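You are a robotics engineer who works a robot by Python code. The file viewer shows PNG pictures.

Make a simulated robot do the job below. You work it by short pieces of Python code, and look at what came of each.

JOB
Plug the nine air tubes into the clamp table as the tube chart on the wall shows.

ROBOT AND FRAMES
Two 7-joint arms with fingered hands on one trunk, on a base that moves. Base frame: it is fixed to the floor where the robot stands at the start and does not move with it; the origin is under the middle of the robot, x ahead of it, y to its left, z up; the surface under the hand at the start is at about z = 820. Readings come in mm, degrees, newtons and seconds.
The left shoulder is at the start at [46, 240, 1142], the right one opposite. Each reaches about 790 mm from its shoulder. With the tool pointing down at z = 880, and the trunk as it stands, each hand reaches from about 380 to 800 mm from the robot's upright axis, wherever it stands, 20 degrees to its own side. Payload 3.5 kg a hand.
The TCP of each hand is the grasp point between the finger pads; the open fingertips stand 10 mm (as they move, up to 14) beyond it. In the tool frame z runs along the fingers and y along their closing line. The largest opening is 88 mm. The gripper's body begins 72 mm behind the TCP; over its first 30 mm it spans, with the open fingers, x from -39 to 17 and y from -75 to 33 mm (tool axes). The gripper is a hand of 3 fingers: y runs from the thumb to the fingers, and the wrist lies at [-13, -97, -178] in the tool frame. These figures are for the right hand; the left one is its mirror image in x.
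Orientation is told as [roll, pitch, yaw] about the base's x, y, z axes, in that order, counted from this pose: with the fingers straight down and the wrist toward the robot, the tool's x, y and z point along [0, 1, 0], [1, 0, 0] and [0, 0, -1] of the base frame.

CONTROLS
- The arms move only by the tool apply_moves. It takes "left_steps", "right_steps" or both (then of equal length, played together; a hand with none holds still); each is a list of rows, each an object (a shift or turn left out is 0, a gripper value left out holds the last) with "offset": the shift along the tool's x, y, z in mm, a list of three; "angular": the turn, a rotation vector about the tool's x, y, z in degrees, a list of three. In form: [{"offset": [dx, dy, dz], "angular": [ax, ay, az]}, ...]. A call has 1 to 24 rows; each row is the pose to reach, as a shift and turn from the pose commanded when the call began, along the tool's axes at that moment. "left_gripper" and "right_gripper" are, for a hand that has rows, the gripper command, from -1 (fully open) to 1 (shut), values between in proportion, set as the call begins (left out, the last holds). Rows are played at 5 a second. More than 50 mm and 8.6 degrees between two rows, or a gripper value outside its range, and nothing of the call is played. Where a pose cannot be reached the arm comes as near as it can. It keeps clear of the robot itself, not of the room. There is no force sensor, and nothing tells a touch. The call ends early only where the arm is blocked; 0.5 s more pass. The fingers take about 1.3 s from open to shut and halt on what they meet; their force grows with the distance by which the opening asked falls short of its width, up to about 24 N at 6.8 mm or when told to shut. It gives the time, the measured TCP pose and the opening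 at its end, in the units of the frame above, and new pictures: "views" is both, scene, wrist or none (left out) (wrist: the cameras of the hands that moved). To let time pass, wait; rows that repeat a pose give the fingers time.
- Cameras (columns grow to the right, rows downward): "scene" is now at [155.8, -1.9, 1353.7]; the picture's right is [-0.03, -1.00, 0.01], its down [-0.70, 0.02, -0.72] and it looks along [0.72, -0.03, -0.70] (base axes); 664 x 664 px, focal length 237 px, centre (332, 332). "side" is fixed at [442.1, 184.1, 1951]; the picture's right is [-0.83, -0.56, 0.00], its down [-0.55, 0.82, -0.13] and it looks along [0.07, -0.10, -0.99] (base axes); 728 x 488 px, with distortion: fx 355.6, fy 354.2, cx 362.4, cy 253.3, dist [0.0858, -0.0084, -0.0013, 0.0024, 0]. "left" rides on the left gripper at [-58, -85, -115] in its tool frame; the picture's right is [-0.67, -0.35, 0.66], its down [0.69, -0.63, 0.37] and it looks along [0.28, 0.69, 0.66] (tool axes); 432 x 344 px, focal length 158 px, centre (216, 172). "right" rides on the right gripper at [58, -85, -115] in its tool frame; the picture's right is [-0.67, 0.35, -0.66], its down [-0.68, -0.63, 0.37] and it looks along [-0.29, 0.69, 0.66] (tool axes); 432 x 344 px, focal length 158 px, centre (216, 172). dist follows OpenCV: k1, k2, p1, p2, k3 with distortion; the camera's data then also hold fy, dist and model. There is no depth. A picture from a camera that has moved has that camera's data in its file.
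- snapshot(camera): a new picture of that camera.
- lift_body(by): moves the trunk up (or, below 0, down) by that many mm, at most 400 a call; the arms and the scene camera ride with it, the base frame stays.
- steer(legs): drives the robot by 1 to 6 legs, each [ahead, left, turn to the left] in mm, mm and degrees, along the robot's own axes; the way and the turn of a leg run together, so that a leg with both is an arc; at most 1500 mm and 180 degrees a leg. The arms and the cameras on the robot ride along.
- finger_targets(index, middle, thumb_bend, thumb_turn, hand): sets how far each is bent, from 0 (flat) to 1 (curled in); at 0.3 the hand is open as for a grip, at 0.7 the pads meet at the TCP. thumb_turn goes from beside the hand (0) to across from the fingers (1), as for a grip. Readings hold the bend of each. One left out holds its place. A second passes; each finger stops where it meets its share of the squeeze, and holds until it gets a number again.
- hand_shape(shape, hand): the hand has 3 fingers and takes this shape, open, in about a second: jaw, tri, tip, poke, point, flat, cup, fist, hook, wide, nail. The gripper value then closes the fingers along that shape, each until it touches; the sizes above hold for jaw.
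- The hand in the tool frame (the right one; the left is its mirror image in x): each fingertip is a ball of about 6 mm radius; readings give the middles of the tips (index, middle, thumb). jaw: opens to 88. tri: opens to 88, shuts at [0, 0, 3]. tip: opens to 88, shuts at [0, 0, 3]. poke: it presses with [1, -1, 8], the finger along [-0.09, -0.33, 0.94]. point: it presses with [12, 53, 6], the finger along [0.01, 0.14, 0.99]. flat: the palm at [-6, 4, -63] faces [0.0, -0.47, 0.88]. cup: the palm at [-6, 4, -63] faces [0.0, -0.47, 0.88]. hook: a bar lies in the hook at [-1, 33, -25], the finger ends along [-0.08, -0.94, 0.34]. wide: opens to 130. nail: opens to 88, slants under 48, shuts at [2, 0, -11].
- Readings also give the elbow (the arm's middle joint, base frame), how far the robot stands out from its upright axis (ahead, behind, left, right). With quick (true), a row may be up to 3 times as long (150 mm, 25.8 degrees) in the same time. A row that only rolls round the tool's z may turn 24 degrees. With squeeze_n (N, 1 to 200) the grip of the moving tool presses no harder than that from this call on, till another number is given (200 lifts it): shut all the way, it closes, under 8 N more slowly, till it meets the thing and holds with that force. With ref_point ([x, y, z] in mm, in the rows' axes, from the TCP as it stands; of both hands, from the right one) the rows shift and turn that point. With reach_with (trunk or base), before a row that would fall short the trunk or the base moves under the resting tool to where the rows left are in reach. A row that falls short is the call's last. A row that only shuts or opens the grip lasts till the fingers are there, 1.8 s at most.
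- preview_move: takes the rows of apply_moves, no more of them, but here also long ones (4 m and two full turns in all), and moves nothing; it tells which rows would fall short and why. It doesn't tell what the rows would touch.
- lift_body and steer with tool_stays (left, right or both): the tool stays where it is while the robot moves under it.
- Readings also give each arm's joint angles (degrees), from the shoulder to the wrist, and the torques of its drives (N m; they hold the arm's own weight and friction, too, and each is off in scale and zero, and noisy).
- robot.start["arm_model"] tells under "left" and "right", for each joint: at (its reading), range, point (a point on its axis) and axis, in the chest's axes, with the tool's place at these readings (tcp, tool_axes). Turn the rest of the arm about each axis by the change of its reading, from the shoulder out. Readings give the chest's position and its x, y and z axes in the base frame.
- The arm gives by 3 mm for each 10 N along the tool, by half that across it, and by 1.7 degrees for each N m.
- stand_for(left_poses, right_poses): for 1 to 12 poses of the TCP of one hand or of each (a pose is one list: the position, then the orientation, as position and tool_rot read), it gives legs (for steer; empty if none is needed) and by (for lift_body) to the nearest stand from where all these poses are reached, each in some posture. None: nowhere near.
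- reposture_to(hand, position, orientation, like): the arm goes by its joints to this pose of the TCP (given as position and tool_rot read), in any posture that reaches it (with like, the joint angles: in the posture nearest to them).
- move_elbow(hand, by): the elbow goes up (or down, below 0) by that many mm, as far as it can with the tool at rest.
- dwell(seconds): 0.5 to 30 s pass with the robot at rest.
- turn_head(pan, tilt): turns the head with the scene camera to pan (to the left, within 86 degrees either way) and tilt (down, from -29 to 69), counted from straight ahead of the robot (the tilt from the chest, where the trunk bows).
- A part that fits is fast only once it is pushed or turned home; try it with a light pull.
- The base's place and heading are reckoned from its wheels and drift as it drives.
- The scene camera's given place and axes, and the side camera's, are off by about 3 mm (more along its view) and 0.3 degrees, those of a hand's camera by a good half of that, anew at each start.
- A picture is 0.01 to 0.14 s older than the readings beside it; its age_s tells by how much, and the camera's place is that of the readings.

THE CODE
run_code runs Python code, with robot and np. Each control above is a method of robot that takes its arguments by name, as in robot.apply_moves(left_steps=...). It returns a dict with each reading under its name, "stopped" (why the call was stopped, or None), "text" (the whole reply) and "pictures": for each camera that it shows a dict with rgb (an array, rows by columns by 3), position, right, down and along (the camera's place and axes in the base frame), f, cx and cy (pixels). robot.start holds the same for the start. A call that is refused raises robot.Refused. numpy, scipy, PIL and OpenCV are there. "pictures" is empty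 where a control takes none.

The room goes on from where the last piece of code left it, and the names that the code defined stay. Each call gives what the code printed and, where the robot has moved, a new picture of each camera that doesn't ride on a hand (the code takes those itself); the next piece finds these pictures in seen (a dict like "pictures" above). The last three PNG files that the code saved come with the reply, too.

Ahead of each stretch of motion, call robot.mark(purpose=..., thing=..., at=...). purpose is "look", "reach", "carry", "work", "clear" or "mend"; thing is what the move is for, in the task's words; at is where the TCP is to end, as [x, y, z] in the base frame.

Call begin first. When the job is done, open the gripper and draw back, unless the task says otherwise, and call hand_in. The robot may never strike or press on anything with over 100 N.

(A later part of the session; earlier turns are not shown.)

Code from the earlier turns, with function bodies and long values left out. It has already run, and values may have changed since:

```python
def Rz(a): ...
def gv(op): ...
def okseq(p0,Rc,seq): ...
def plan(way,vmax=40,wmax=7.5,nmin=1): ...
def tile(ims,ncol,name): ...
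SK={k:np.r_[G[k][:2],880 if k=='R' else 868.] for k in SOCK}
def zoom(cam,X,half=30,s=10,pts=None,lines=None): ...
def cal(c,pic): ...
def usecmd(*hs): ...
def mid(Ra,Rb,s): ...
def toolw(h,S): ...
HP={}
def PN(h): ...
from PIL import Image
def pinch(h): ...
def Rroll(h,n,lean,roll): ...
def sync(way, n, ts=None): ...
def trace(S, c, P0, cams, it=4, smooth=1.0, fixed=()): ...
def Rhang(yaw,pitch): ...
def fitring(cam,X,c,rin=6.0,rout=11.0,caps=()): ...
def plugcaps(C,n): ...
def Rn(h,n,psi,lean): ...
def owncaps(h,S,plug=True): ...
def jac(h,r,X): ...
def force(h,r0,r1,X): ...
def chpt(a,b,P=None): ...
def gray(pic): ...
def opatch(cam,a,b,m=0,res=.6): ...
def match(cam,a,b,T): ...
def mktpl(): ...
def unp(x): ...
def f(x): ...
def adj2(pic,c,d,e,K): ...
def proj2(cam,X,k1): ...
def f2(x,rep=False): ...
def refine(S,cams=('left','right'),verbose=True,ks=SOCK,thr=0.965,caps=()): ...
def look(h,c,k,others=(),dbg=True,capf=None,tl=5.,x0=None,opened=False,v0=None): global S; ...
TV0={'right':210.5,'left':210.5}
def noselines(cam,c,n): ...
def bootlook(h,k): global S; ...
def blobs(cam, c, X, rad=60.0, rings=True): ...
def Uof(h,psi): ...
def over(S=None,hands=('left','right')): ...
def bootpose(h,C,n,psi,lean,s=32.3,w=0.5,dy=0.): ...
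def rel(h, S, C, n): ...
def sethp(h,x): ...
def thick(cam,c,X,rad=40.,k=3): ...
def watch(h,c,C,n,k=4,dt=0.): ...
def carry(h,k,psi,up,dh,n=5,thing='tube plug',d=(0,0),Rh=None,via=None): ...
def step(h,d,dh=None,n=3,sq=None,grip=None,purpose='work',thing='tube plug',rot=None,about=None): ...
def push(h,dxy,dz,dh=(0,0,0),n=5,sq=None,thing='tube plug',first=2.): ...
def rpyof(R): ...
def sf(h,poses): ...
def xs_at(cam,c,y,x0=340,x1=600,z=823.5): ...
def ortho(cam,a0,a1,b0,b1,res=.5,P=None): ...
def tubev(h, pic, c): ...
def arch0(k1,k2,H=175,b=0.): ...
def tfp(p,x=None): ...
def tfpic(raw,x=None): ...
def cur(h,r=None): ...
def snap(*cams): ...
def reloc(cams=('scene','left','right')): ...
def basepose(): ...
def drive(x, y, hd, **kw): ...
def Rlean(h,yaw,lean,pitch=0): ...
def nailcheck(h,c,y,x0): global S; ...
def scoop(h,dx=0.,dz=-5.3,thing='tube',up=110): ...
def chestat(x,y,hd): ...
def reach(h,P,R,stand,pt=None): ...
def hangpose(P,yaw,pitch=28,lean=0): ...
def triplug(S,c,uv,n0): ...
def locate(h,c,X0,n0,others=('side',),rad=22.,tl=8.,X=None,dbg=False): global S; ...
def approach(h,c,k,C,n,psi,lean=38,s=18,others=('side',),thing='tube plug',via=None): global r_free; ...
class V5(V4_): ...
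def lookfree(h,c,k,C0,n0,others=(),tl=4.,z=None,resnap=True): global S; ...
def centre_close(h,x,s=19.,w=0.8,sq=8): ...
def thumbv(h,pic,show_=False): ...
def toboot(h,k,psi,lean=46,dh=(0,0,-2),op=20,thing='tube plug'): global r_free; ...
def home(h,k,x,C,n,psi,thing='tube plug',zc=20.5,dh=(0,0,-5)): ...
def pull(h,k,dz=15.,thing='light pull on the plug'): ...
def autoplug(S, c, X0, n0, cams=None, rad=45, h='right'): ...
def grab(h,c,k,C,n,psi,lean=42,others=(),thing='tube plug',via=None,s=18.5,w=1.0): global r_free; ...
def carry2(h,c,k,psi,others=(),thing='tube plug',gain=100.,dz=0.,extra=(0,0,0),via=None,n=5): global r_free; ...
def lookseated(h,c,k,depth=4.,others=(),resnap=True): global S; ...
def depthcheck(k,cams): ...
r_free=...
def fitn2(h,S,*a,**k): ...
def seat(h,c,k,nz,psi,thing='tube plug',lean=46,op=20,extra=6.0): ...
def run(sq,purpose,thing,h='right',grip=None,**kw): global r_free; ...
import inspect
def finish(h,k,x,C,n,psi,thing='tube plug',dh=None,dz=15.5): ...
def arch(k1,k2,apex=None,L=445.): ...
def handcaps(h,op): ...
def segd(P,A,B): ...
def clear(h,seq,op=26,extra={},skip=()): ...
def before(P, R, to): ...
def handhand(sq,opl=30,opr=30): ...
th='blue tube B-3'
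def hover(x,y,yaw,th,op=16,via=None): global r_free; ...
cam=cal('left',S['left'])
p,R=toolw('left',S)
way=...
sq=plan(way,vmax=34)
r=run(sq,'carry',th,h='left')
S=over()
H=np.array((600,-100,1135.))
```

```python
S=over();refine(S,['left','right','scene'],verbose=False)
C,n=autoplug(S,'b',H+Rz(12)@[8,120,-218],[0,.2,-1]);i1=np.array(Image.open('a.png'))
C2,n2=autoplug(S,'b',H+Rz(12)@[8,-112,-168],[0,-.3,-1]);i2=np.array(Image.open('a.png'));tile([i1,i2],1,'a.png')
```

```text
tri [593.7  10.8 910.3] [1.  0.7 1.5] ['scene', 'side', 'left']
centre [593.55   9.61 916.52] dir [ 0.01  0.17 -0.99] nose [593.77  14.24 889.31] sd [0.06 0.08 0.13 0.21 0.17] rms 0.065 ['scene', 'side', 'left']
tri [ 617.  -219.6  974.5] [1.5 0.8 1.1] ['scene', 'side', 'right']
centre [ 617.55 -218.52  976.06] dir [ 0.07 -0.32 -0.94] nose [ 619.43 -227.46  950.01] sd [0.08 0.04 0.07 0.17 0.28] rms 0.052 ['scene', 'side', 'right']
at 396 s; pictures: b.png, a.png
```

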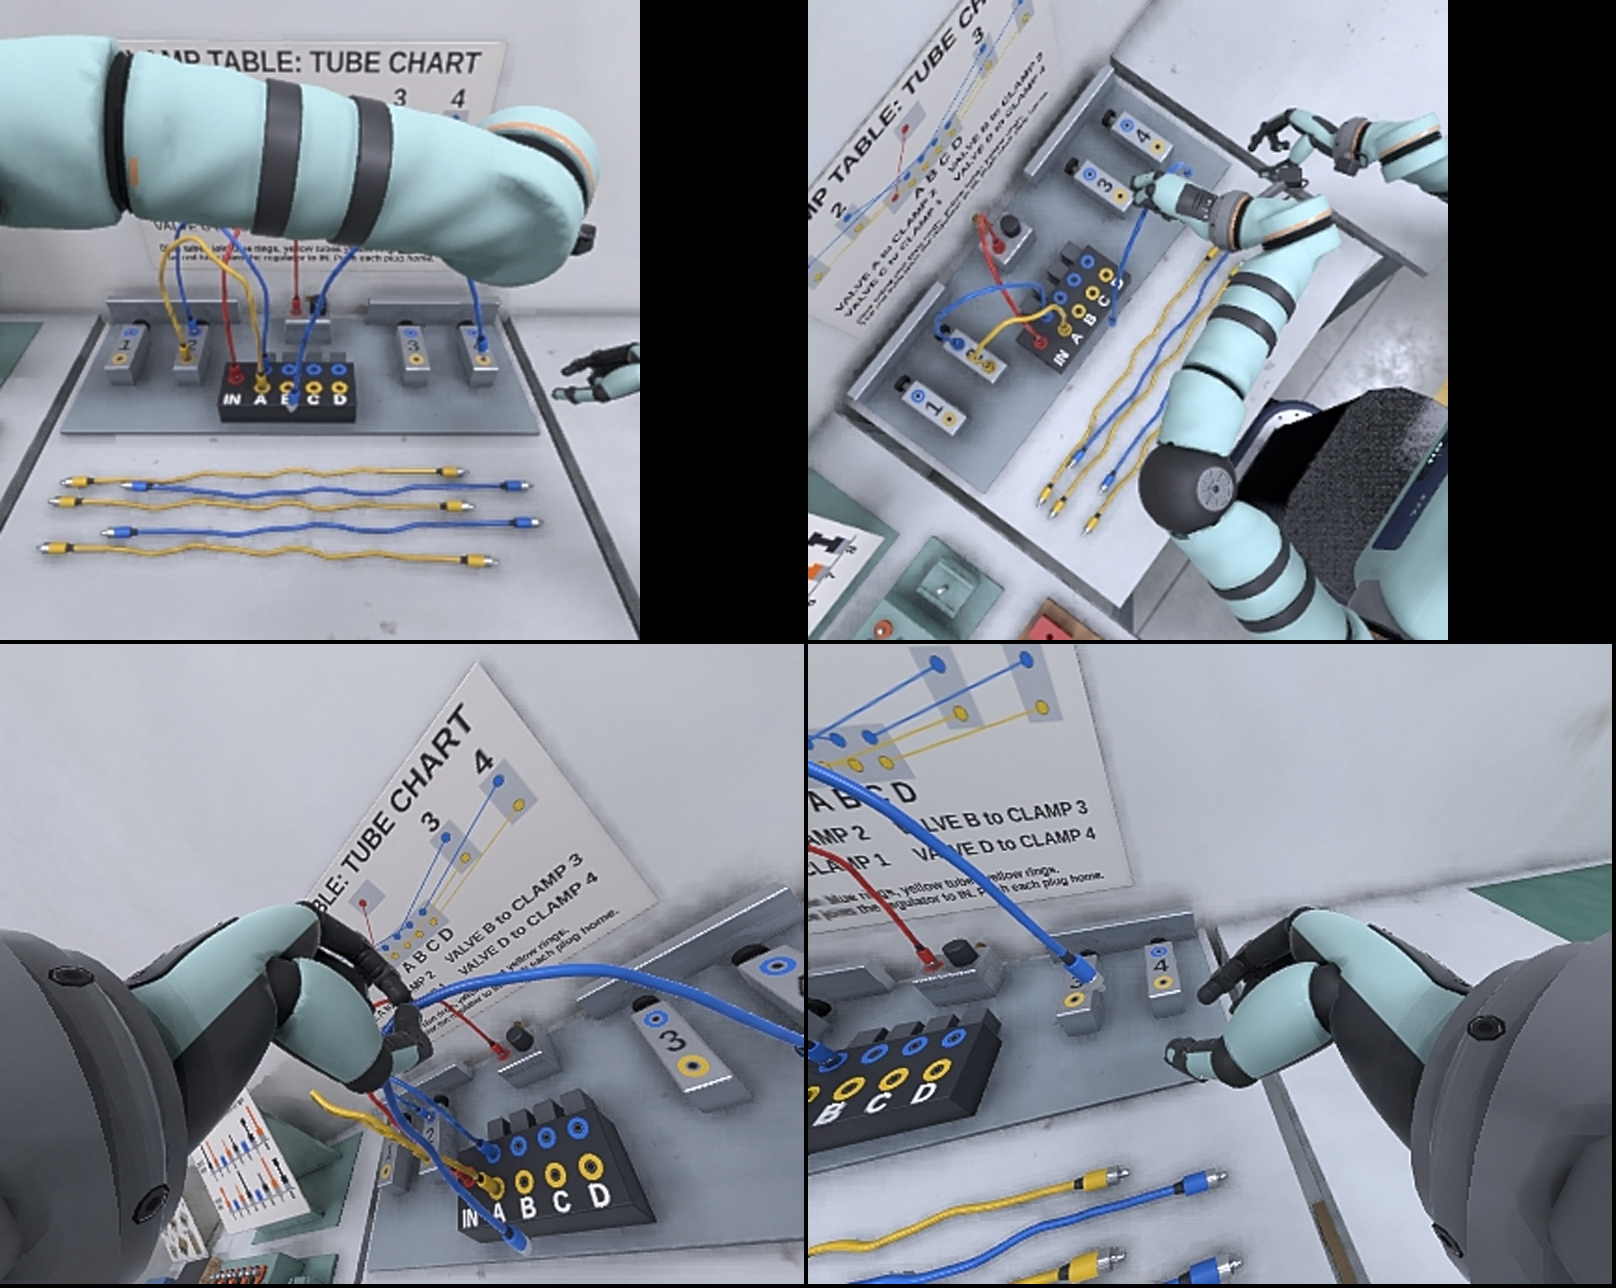

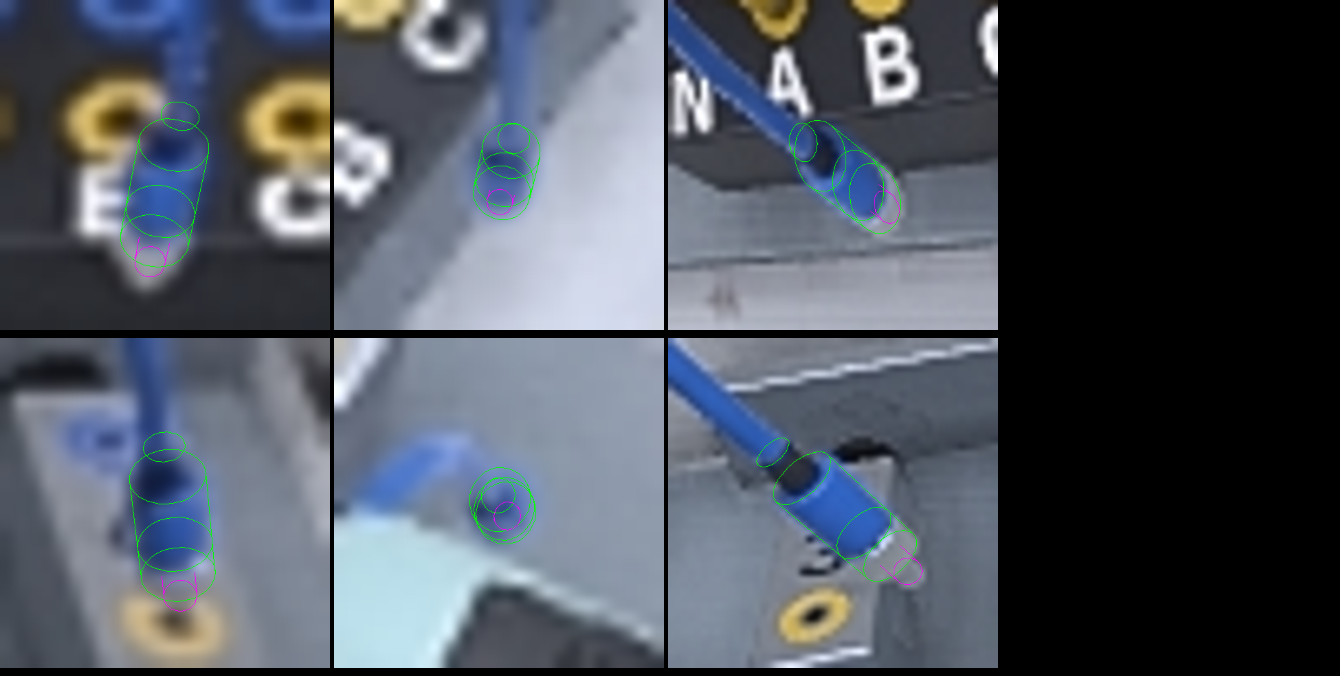

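```python
dL=C-H;nL=n.copy();dR=C2-H;nR=n2.copy()
def leg(Hp,Cp):
    t=np.linspace(0,np.pi/2,14);d=np.array(Cp)-Hp
    return np.vstack([Hp+np.sin(t)[:,None]*np.array([d[0],d[1],0])+(1-np.cos(t))[:,None]*np.array([0,0,d[2]]),Cp+np.array([0,0,-26.])])
usecmd('left','right');pR,RR=cur('right');pL,RL=cur('left')
C0=np.array([686,21,908.]);H1=C0-dL
pg,Rg,W=bootpose('right',C0,nL,35,42,s=18,w=36)
way={'left':[hangpose(H+(H1-H)*.55+[0,0,3],12),hangpose(H+(H1-H)*.93,12),hangpose(H1,12)],
     'right':[(np.array([555,-205,975.]),mid(RR,Rg,.3)),(pg-60*W+[0,-25,0],mid(RR,Rg,.75)),(pg,Rg)]}
sq=sync(way,11,[0,.3,.66,1]);clear('right',sq['right'],30);handhand(sq,4,30)
for i in range(11):
    Hh=sq['left'][i][0]+sq['left'][i][1]@PN('left');p,R=sq['right'][i]
    print(i,[round(float(min(segd(leg(Hh,Hh+d),p+R@A,p+R@B).min()-r_-4 for A,B,r_ in handcaps('right',30))),0) for d in(dL,dR)],end=' ')
print(pg)
r=run(sq,'carry',th+', plug for valve B',h='left',grip={'right':gv(34)})
```

```text
right clearance (mm,row,part) {'R': (84.3, 11, 0), 'Ab': (56.4, 11, 0), 'Ay': (42.8, 11, 0)}
hand-hand (81.4, 2, 9, 9)
0 [209.0, 82.0] 1 [205.0, 80.0] 2 [200.0, 82.0] 3 [190.0, 82.0] 4 [167.0, 74.0] 5 [129.0, 75.0] 6 [98.0, 89.0] 7 [72.0, 100.0] 8 [50.0, 109.0] 9 [36.0, 118.0] 10 [30.0, 122.0] [663.9 -10.2 905.3]
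Traceback (most recent call last):
  File "code283", line 15, in <module>
    r=run(sq,'carry',th+', plug for valve B',h='left',grip={'right':gv(34)})
  File "code264", line 9, in run
    assert all(okseq(*cur(q),sq[q]) for q in sq),'rows too long'
           ~~~^^^^^^^^^^^^^^^^^^^^^^^^^^^^^^^^^^
AssertionError: rows too long
at 396 s; pictures: none, as the robot has not moved
```

```python
def syncfit(way,ts=None,n=4):
    while True:
        sq=sync(way,n,ts)
        if all(okseq(*cur(q),sq[q]) for q in sq): return sq
        n+=1
sq=syncfit(way,[0,.28,.68,1],12);print(len(sq['left']))
r=run(sq,'carry',th+', plug for valve B',h='left',grip={'right':gv(34)})
```

```text
12
t 399.2 stopped None chest [60.5, -1.3, 1144.3]
left [698.5, -82.3, 1118.0] [-0.3, -27.7, 12.3] open 0.4 tips [[-2.5, 8.3, -10.2], [7.7, -2.0, -47.9], [-3.1, -5.9, -10.6]] elb [395.4, 154.7, 1246.7] q [117.5, 15.6, -87.1, 62.2, 76.1, -95.5, 120.0]
right [663.0, -9.0, 906.5] [55.8, 5.4, -34.8] open 34.2 tips [[0.0, 22.8, 2.9], [-5.6, -3.8, -39.9], [0.1, -24.0, 1.5]] elb [299.3, -263.0, 907.6] q [42.4, 11.9, -27.3, 94.4, 20.9, -73.2, 122.4]
left gap 14.2
at 400 s; pictures: scene, side
```

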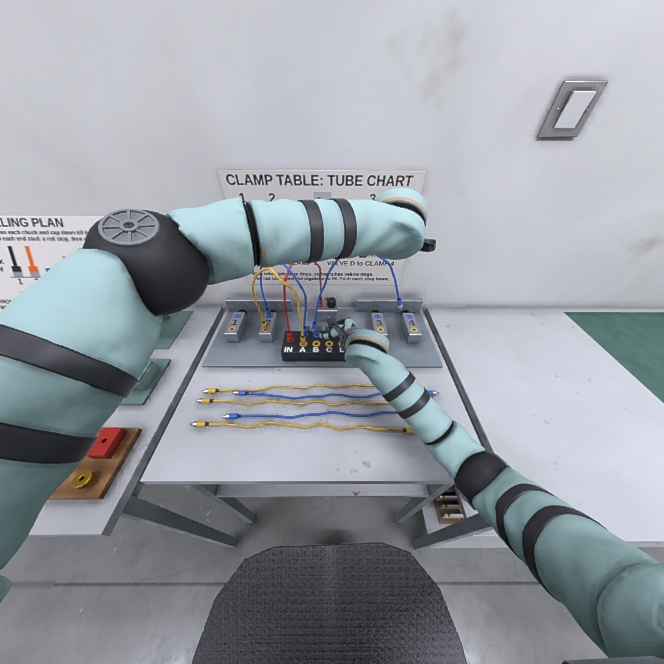

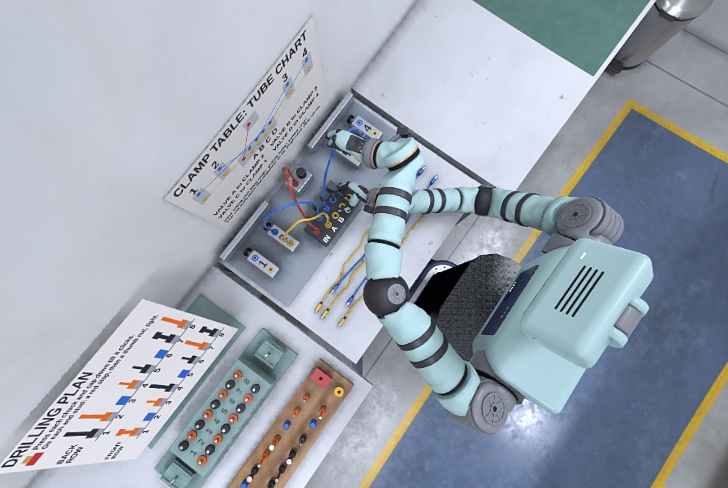

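```python
S=over();refine(S,['left','right','scene'],verbose=False);C,n=autoplug(S,'b',C0,nL);print(C-SK['Bb'])
```

```text
tri [681.1  23.6 907.9] [3.  0.5 1.9 1.7] ['scene', 'side', 'left', 'right']
centre [684.62  24.83 907.69] dir [-0.01  0.17 -0.99] nose [684.29  29.46 880.48] sd [0.06 0.03 0.07 0.09 0.14] rms 0.052 ['scene', 'side', 'left', 'right']
[-4.3  6.1 38.9]
at 400 s; pictures: b.png, a.png
```

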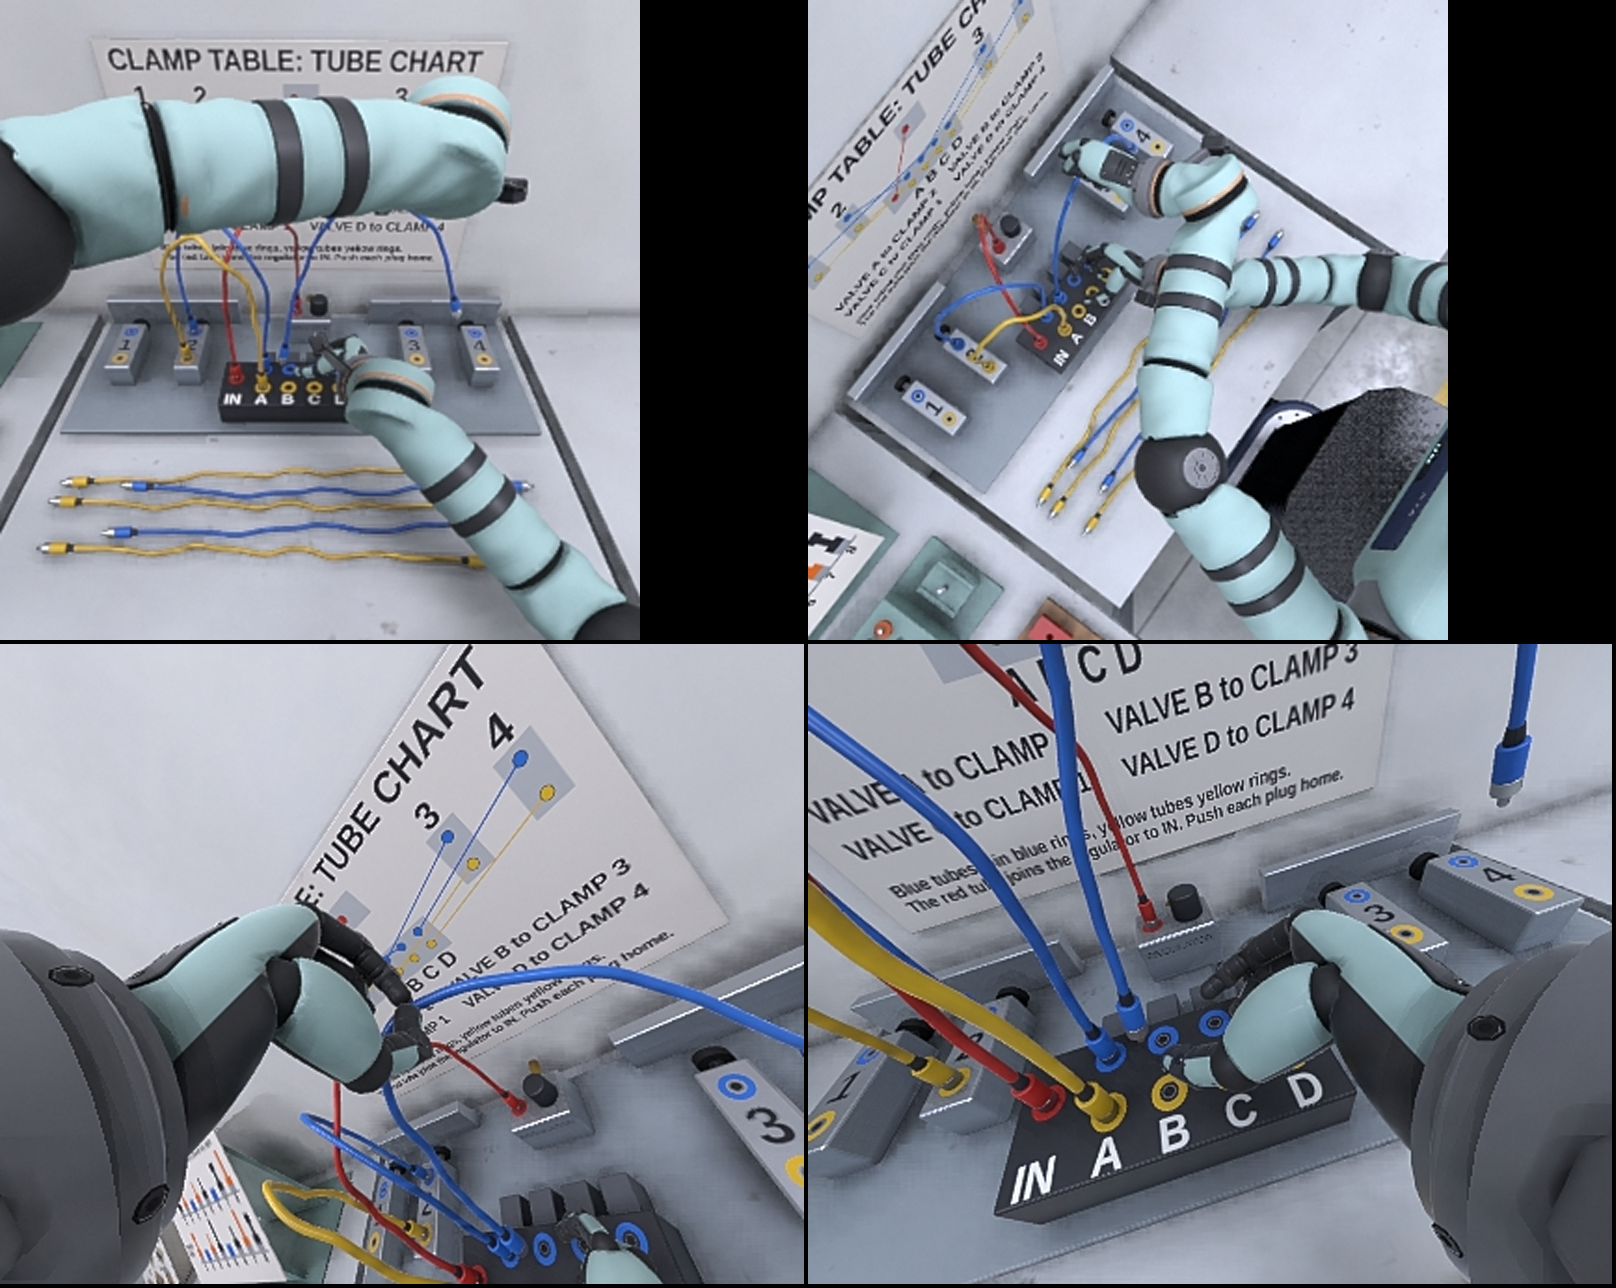

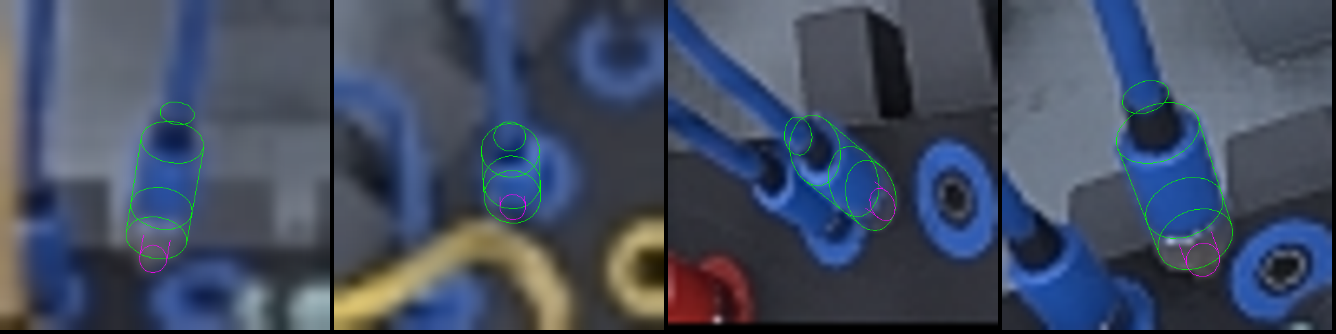

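```python
Cp=C.copy();S=over();refine(S,['left','right','scene'],verbose=False);C,n=autoplug(S,'b',C0,nL);print(C-Cp)
tp=th+', plug for valve B'
if np.linalg.norm(C-Cp)<2: C2,n2,x=grab('right','b','Bb',C,n,35,lean=42,others=('left',),thing=tp,w=.5)
```

```text
tri [681.   23.6 908.1] [3.  0.4 1.9 1.6] ['scene', 'side', 'left', 'right']
centre [684.62  24.84 907.69] dir [-0.01  0.17 -0.99] nose [684.3   29.47 880.49] sd [0.06 0.03 0.07 0.09 0.14] rms 0.052 ['scene', 'side', 'left', 'right']
[-0.  0.  0.]
elbow [332.2, -256.0, 934.3]
centre [687.11  25.33 907.75] dir [ 0.01  0.18 -0.98] nose [687.38  30.19 880.58] sd [0.05 0.03 0.04 0.09 0.15] rms 0.061 ['right', 'left']
nose-socket [-1.58 11.48 11.83] top [-1.93  5.03 47.86] pinch [-4.9   5.74 40.53] track [-0.31  0.21  0.45]
w,y,s,lean,yaw [ 2.2  2.1 19.  42.6  0.5]
closed 402.2 7.5 22.4 [[2.1, 7.9, 3.7], [-5.6, -3.8, -39.9], [0.1, -14.4, 2.9]]
right rings ['1y', '3b', '3y', '4b', 'By', 'Cy'] chart 19 e [ 0.13  0.31  0.23  0.02 -0.04 -0.03] rms 0.03
left rings ['3b', 'Db'] chart 16 e [ 0.16  0.71 -0.57  0.13  0.01  0.06] rms 0.03
track [0.19 0.49 0.54] rot err [ 0.3  -0.39 -0.05] thumb v 213.68
right w,y,s,lean,yaw [-0.27 -3.14 17.12 41.03 -2.29] sd [0.05 0.05 0.07 0.18 0.17] rms 0.074 ['left'] | nose [683.3   31.56 882.28] tilt [-2.71 10.43]
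nose - socket [-5.66 12.85 13.53] top [-3.93  6.18 49.47]
at 402 s; pictures: scene, side, b.png, a.png
```

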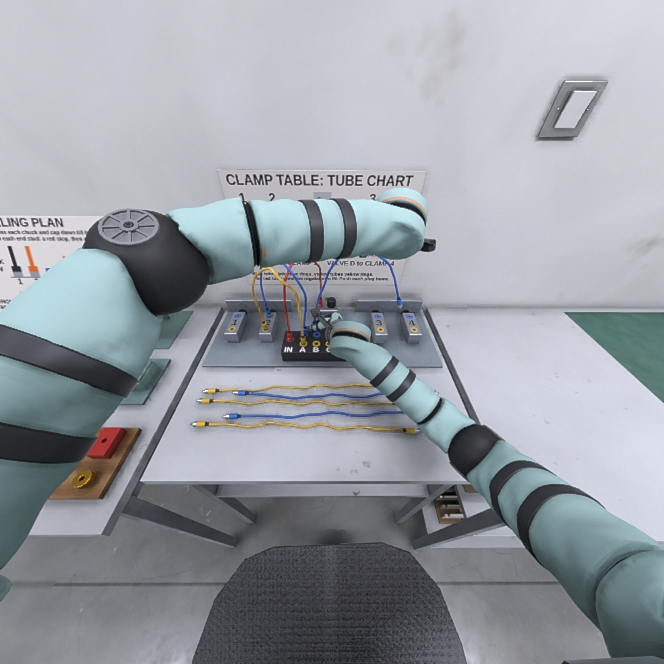

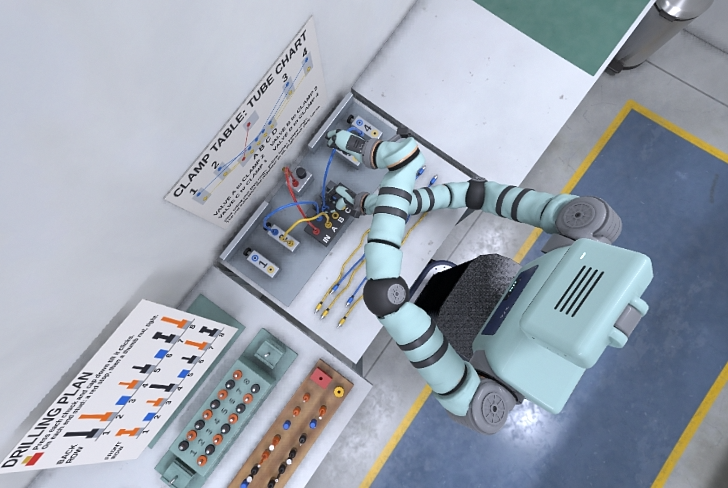

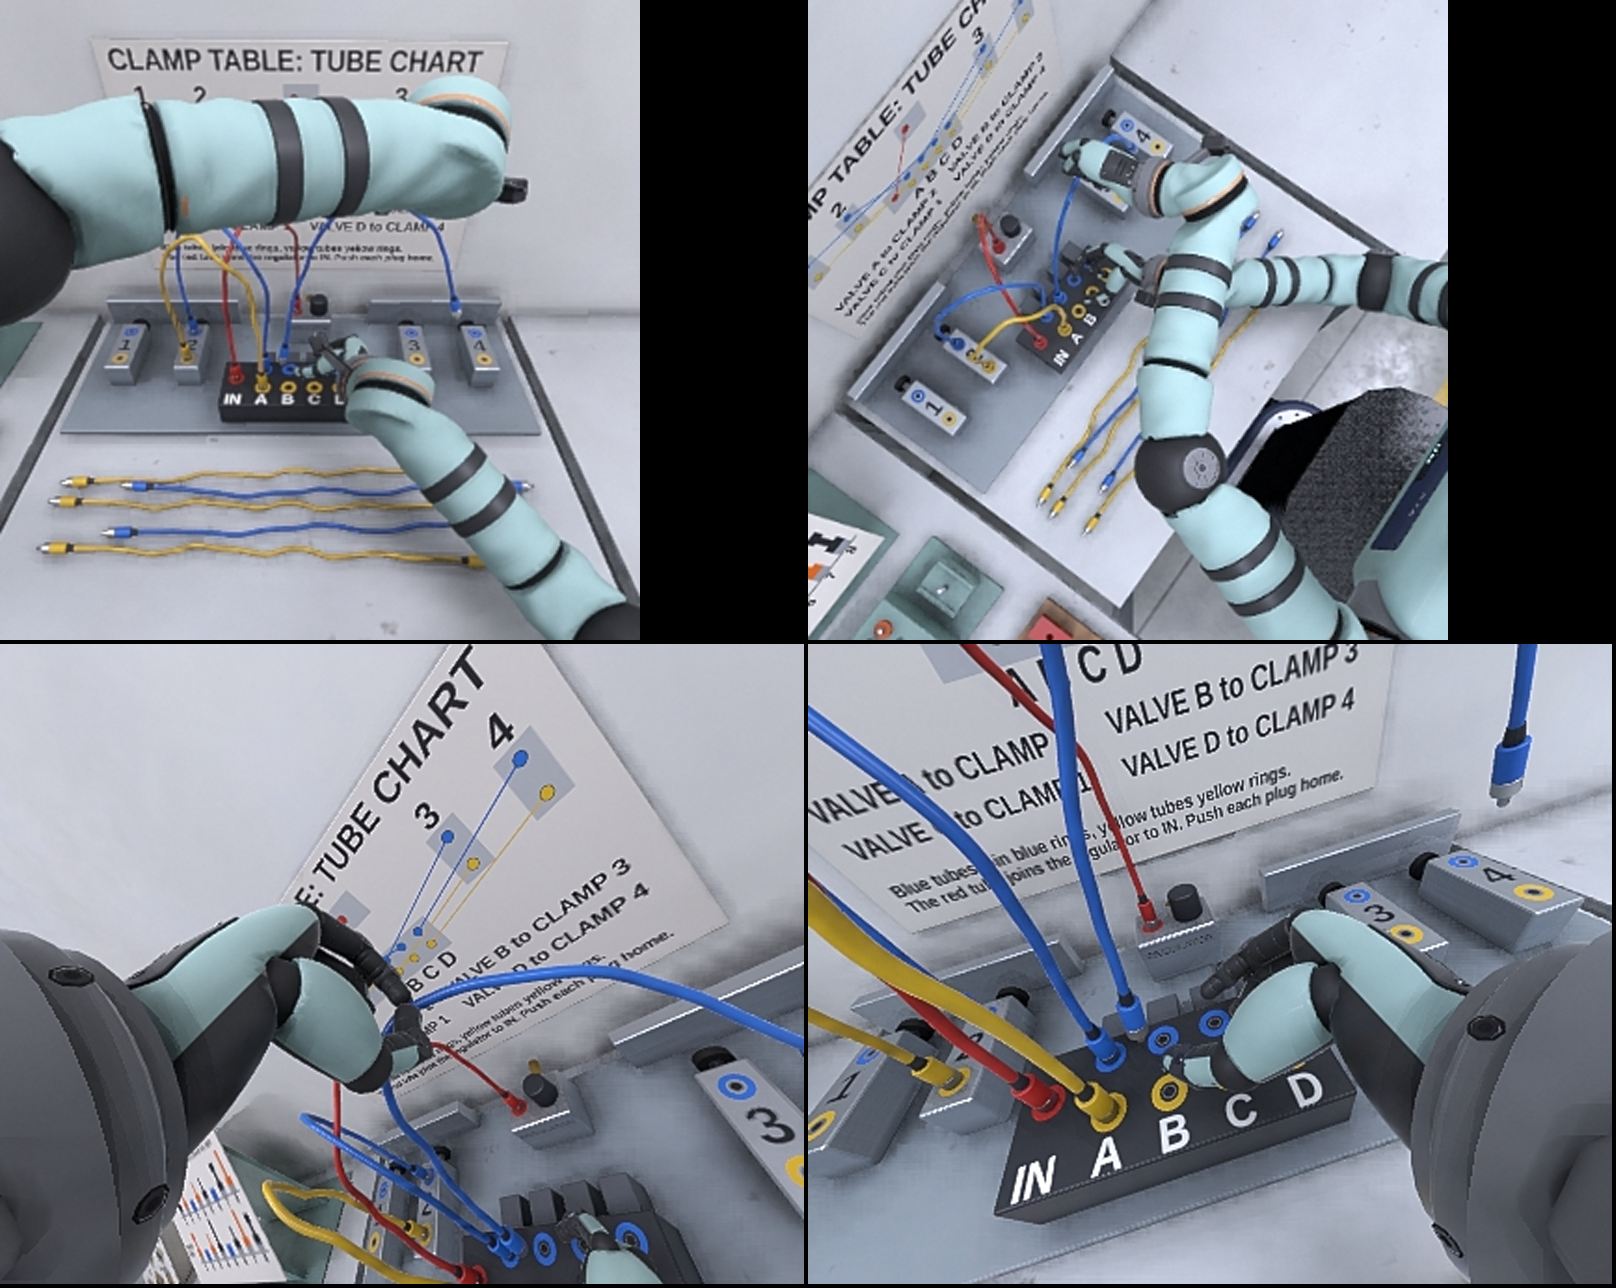

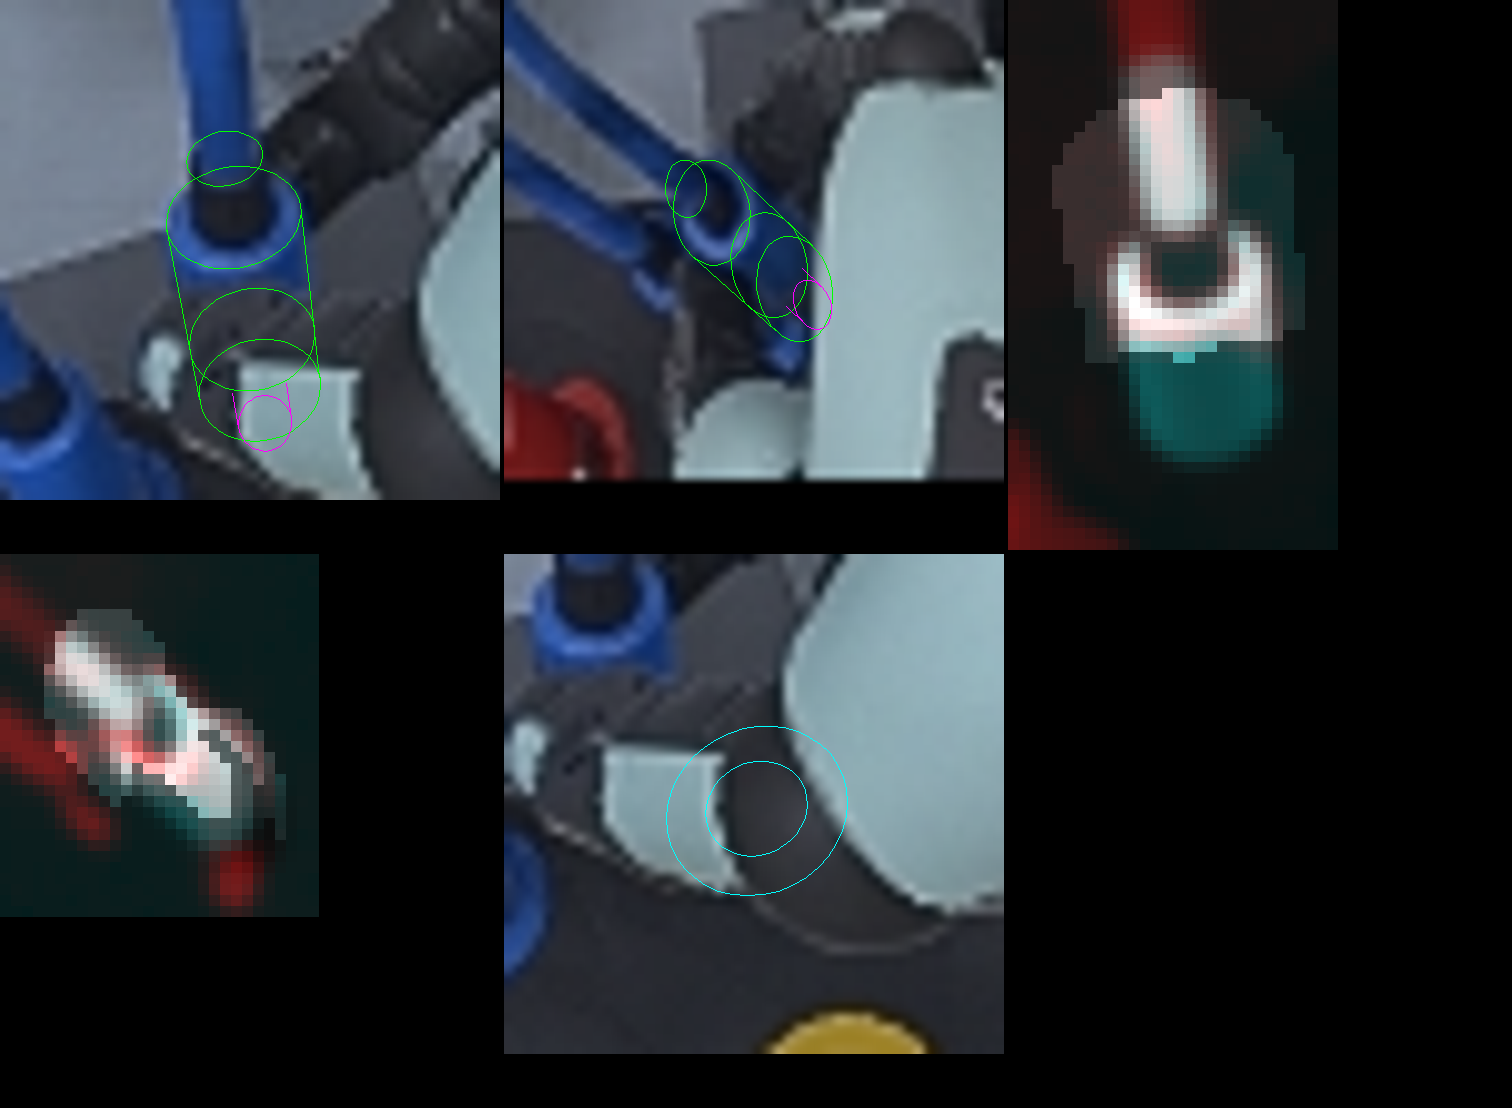

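```python
nz=carry2('right','b','Bb',35,thing=tp,gain=100)
```

```text
plug shift [  4.4  -7.8 -10. ] hanger [ -0.4  10.4 -10. ]
t 403.9 stopped None chest [60.7, -1.2, 1144.3]
left [695.9, -71.6, 1107.8] [-0.4, -27.8, 12.4] open 0.4 tips [[-2.5, 8.3, -10.2], [7.7, -2.0, -47.9], [-3.1, -5.9, -10.6]] elb [401.5, 163.6, 1245.7] q [116.3, 17.6, -87.7, 65.7, 75.2, -95.9, 121.9]
right [689.7, 14.7, 901.0] [49.4, -2.4, -33.0] open 8.9 tips [[2.1, 7.9, 3.7], [-7.0, -1.1, -49.2], [0.4, -11.6, 1.7]] elb [332.5, -255.8, 941.7] q [52.3, 14.2, -37.4, 84.3, 18.6, -71.7, 125.9]
gap 19.7
right rings ['4b', 'Ay', 'By', 'Cy'] chart 20 e [-0.31  0.61 -0.03  0.02 -0.04 -0.06] rms 0.04
track [ 0.12  0.21 -0.54] rot err [ 0.29 -0.42 -0.08] thumb v 213.61
right w,y,s,lean,yaw [-0.47 -3.32 15.84 42.45 -0.7 ] sd [0.06 0.05 0.11 0.22 0.28] rms 0.065 [] | nose [689.9   18.91 872.22] tilt [2.53 0.62]
nose - socket [0.94 0.2  3.47] top [-0.68 -0.2  40.04]
at 405 s; pictures: scene, side, a.png
```

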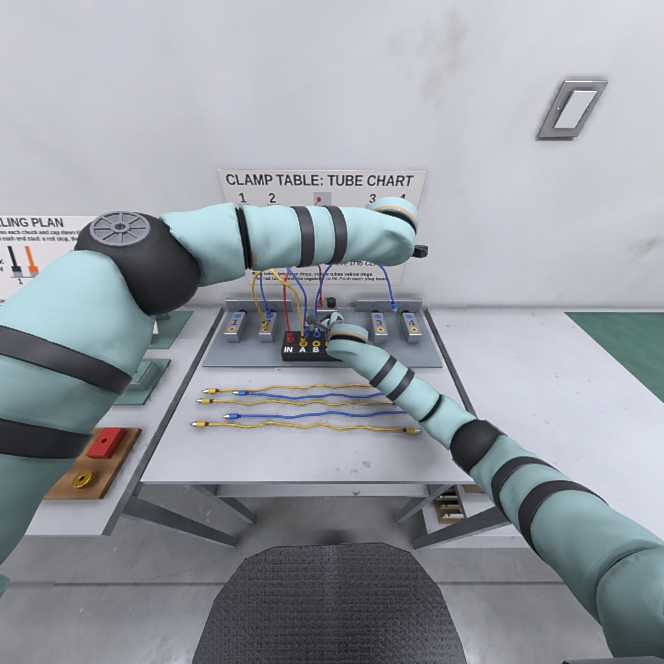

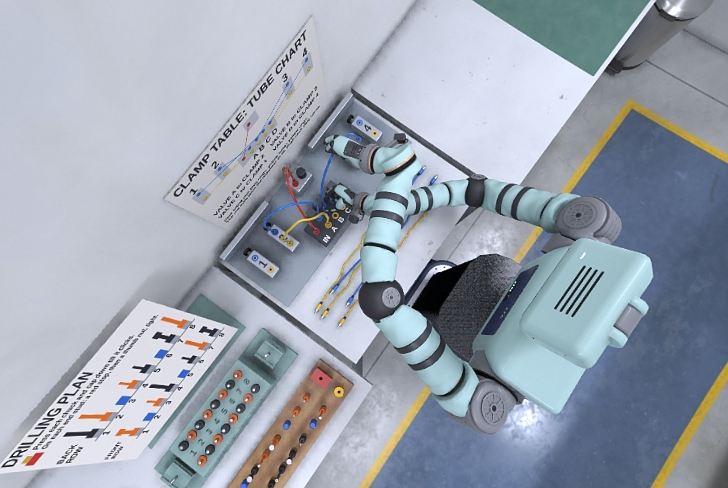

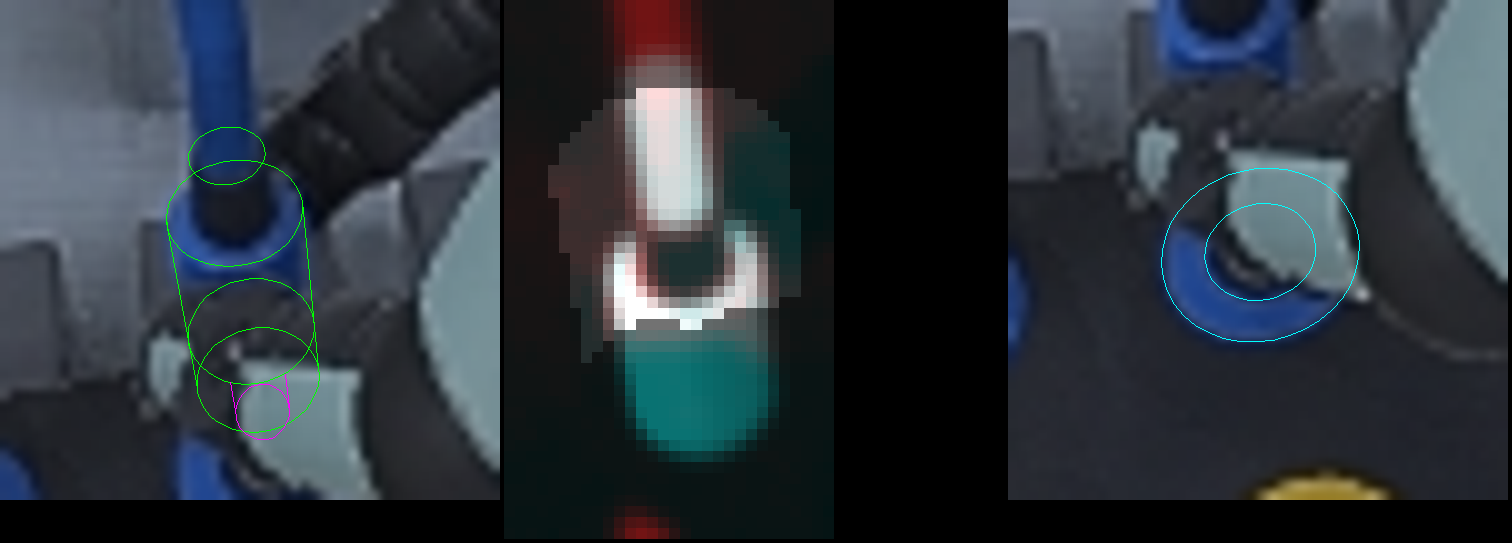

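```python
ok=seat('right','b','Bb',nz,35,thing=tp);print(ok)
```

```text
t 405.5 None pos [688.0, 15.4, 891.8] cmd [689.6  15.  891.5] F [1.8 0.8 5.1] gap 19.8 [[0.9, 7.9, 3.7], [-7.0, -1.1, -49.2], [0.3, -11.9, 2.5]]
right rings ['3b', '4b', 'Ay', 'By', 'Cy'] chart 19 e [-0.3   0.79  0.91  0.06 -0.21 -0.09] rms 0.03
track [-0.57  0.09  1.88] rot err [ 0.4  -0.5  -0.12] thumb v 212.97
right w,y,s,lean,yaw [ 2.66 -2.6  12.5  37.27  0.05] sd [0.05 0.04 0.13 0.28 0.33] rms 0.056 [] | nose [689.78  18.97 868.46] tilt [ 0.4  -4.03]
nose - socket [ 0.82  0.26 -0.29] top [ 0.57  2.83 36.22]
NOT SEATED
False
at 406 s; pictures: scene, side, a.png
```

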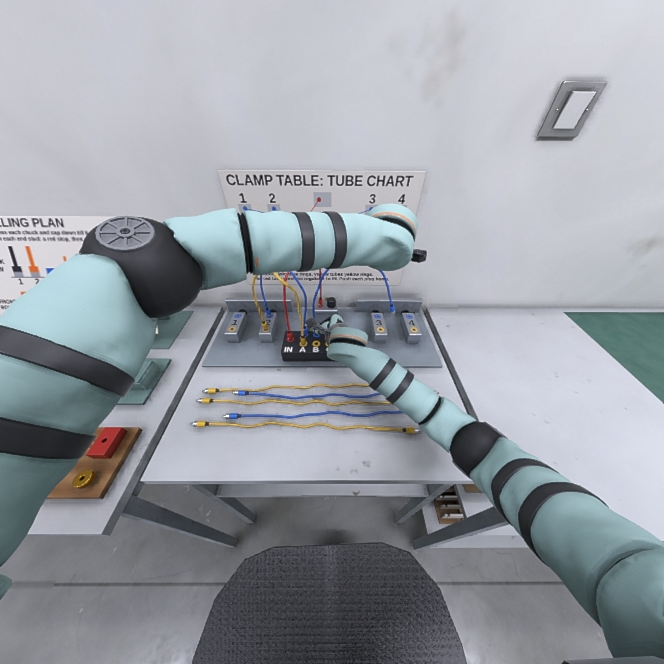

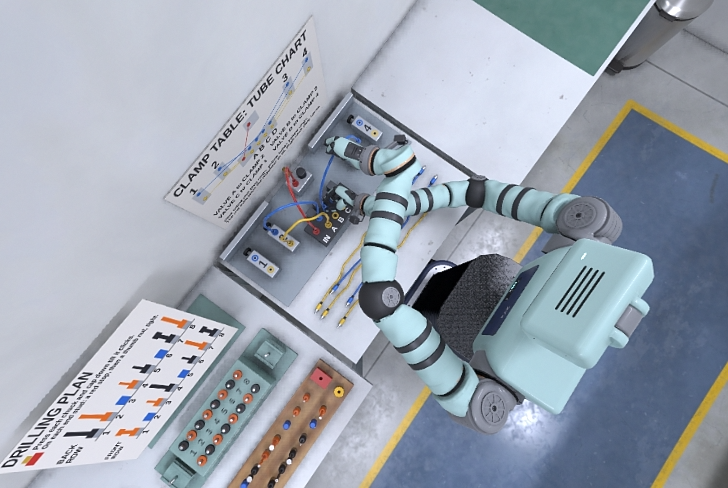

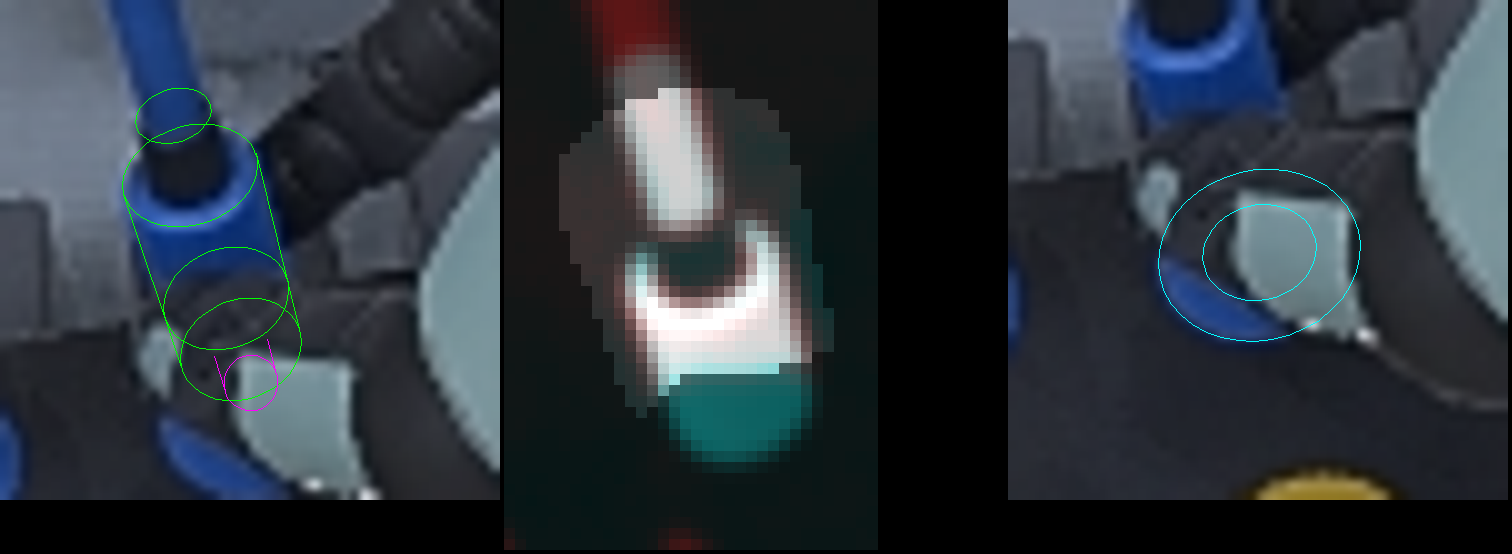

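```python
nz=look('right','b','Bb',others=('left',),x0=HP['right']['x'],tl=8.)
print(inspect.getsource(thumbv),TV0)
```

```text
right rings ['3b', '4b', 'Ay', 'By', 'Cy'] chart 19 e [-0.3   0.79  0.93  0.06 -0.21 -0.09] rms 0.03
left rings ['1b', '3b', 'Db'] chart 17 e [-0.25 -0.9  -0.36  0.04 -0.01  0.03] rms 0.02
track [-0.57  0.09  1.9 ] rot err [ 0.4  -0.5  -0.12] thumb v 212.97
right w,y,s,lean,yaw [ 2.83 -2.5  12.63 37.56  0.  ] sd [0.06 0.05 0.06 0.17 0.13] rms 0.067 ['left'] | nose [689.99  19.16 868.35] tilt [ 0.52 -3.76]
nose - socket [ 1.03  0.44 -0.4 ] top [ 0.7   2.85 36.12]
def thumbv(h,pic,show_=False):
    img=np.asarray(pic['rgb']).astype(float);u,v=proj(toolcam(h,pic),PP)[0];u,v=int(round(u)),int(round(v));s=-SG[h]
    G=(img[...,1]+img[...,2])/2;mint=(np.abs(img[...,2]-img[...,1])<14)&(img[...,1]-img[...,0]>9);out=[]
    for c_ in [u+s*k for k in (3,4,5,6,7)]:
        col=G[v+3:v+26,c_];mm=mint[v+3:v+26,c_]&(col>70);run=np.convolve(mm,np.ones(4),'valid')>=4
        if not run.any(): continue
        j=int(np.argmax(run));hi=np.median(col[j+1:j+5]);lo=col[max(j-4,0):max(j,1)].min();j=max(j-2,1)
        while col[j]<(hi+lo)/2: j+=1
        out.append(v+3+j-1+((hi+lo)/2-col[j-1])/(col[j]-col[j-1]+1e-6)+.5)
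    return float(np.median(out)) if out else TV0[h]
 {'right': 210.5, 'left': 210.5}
at 406 s; pictures: a.png
```

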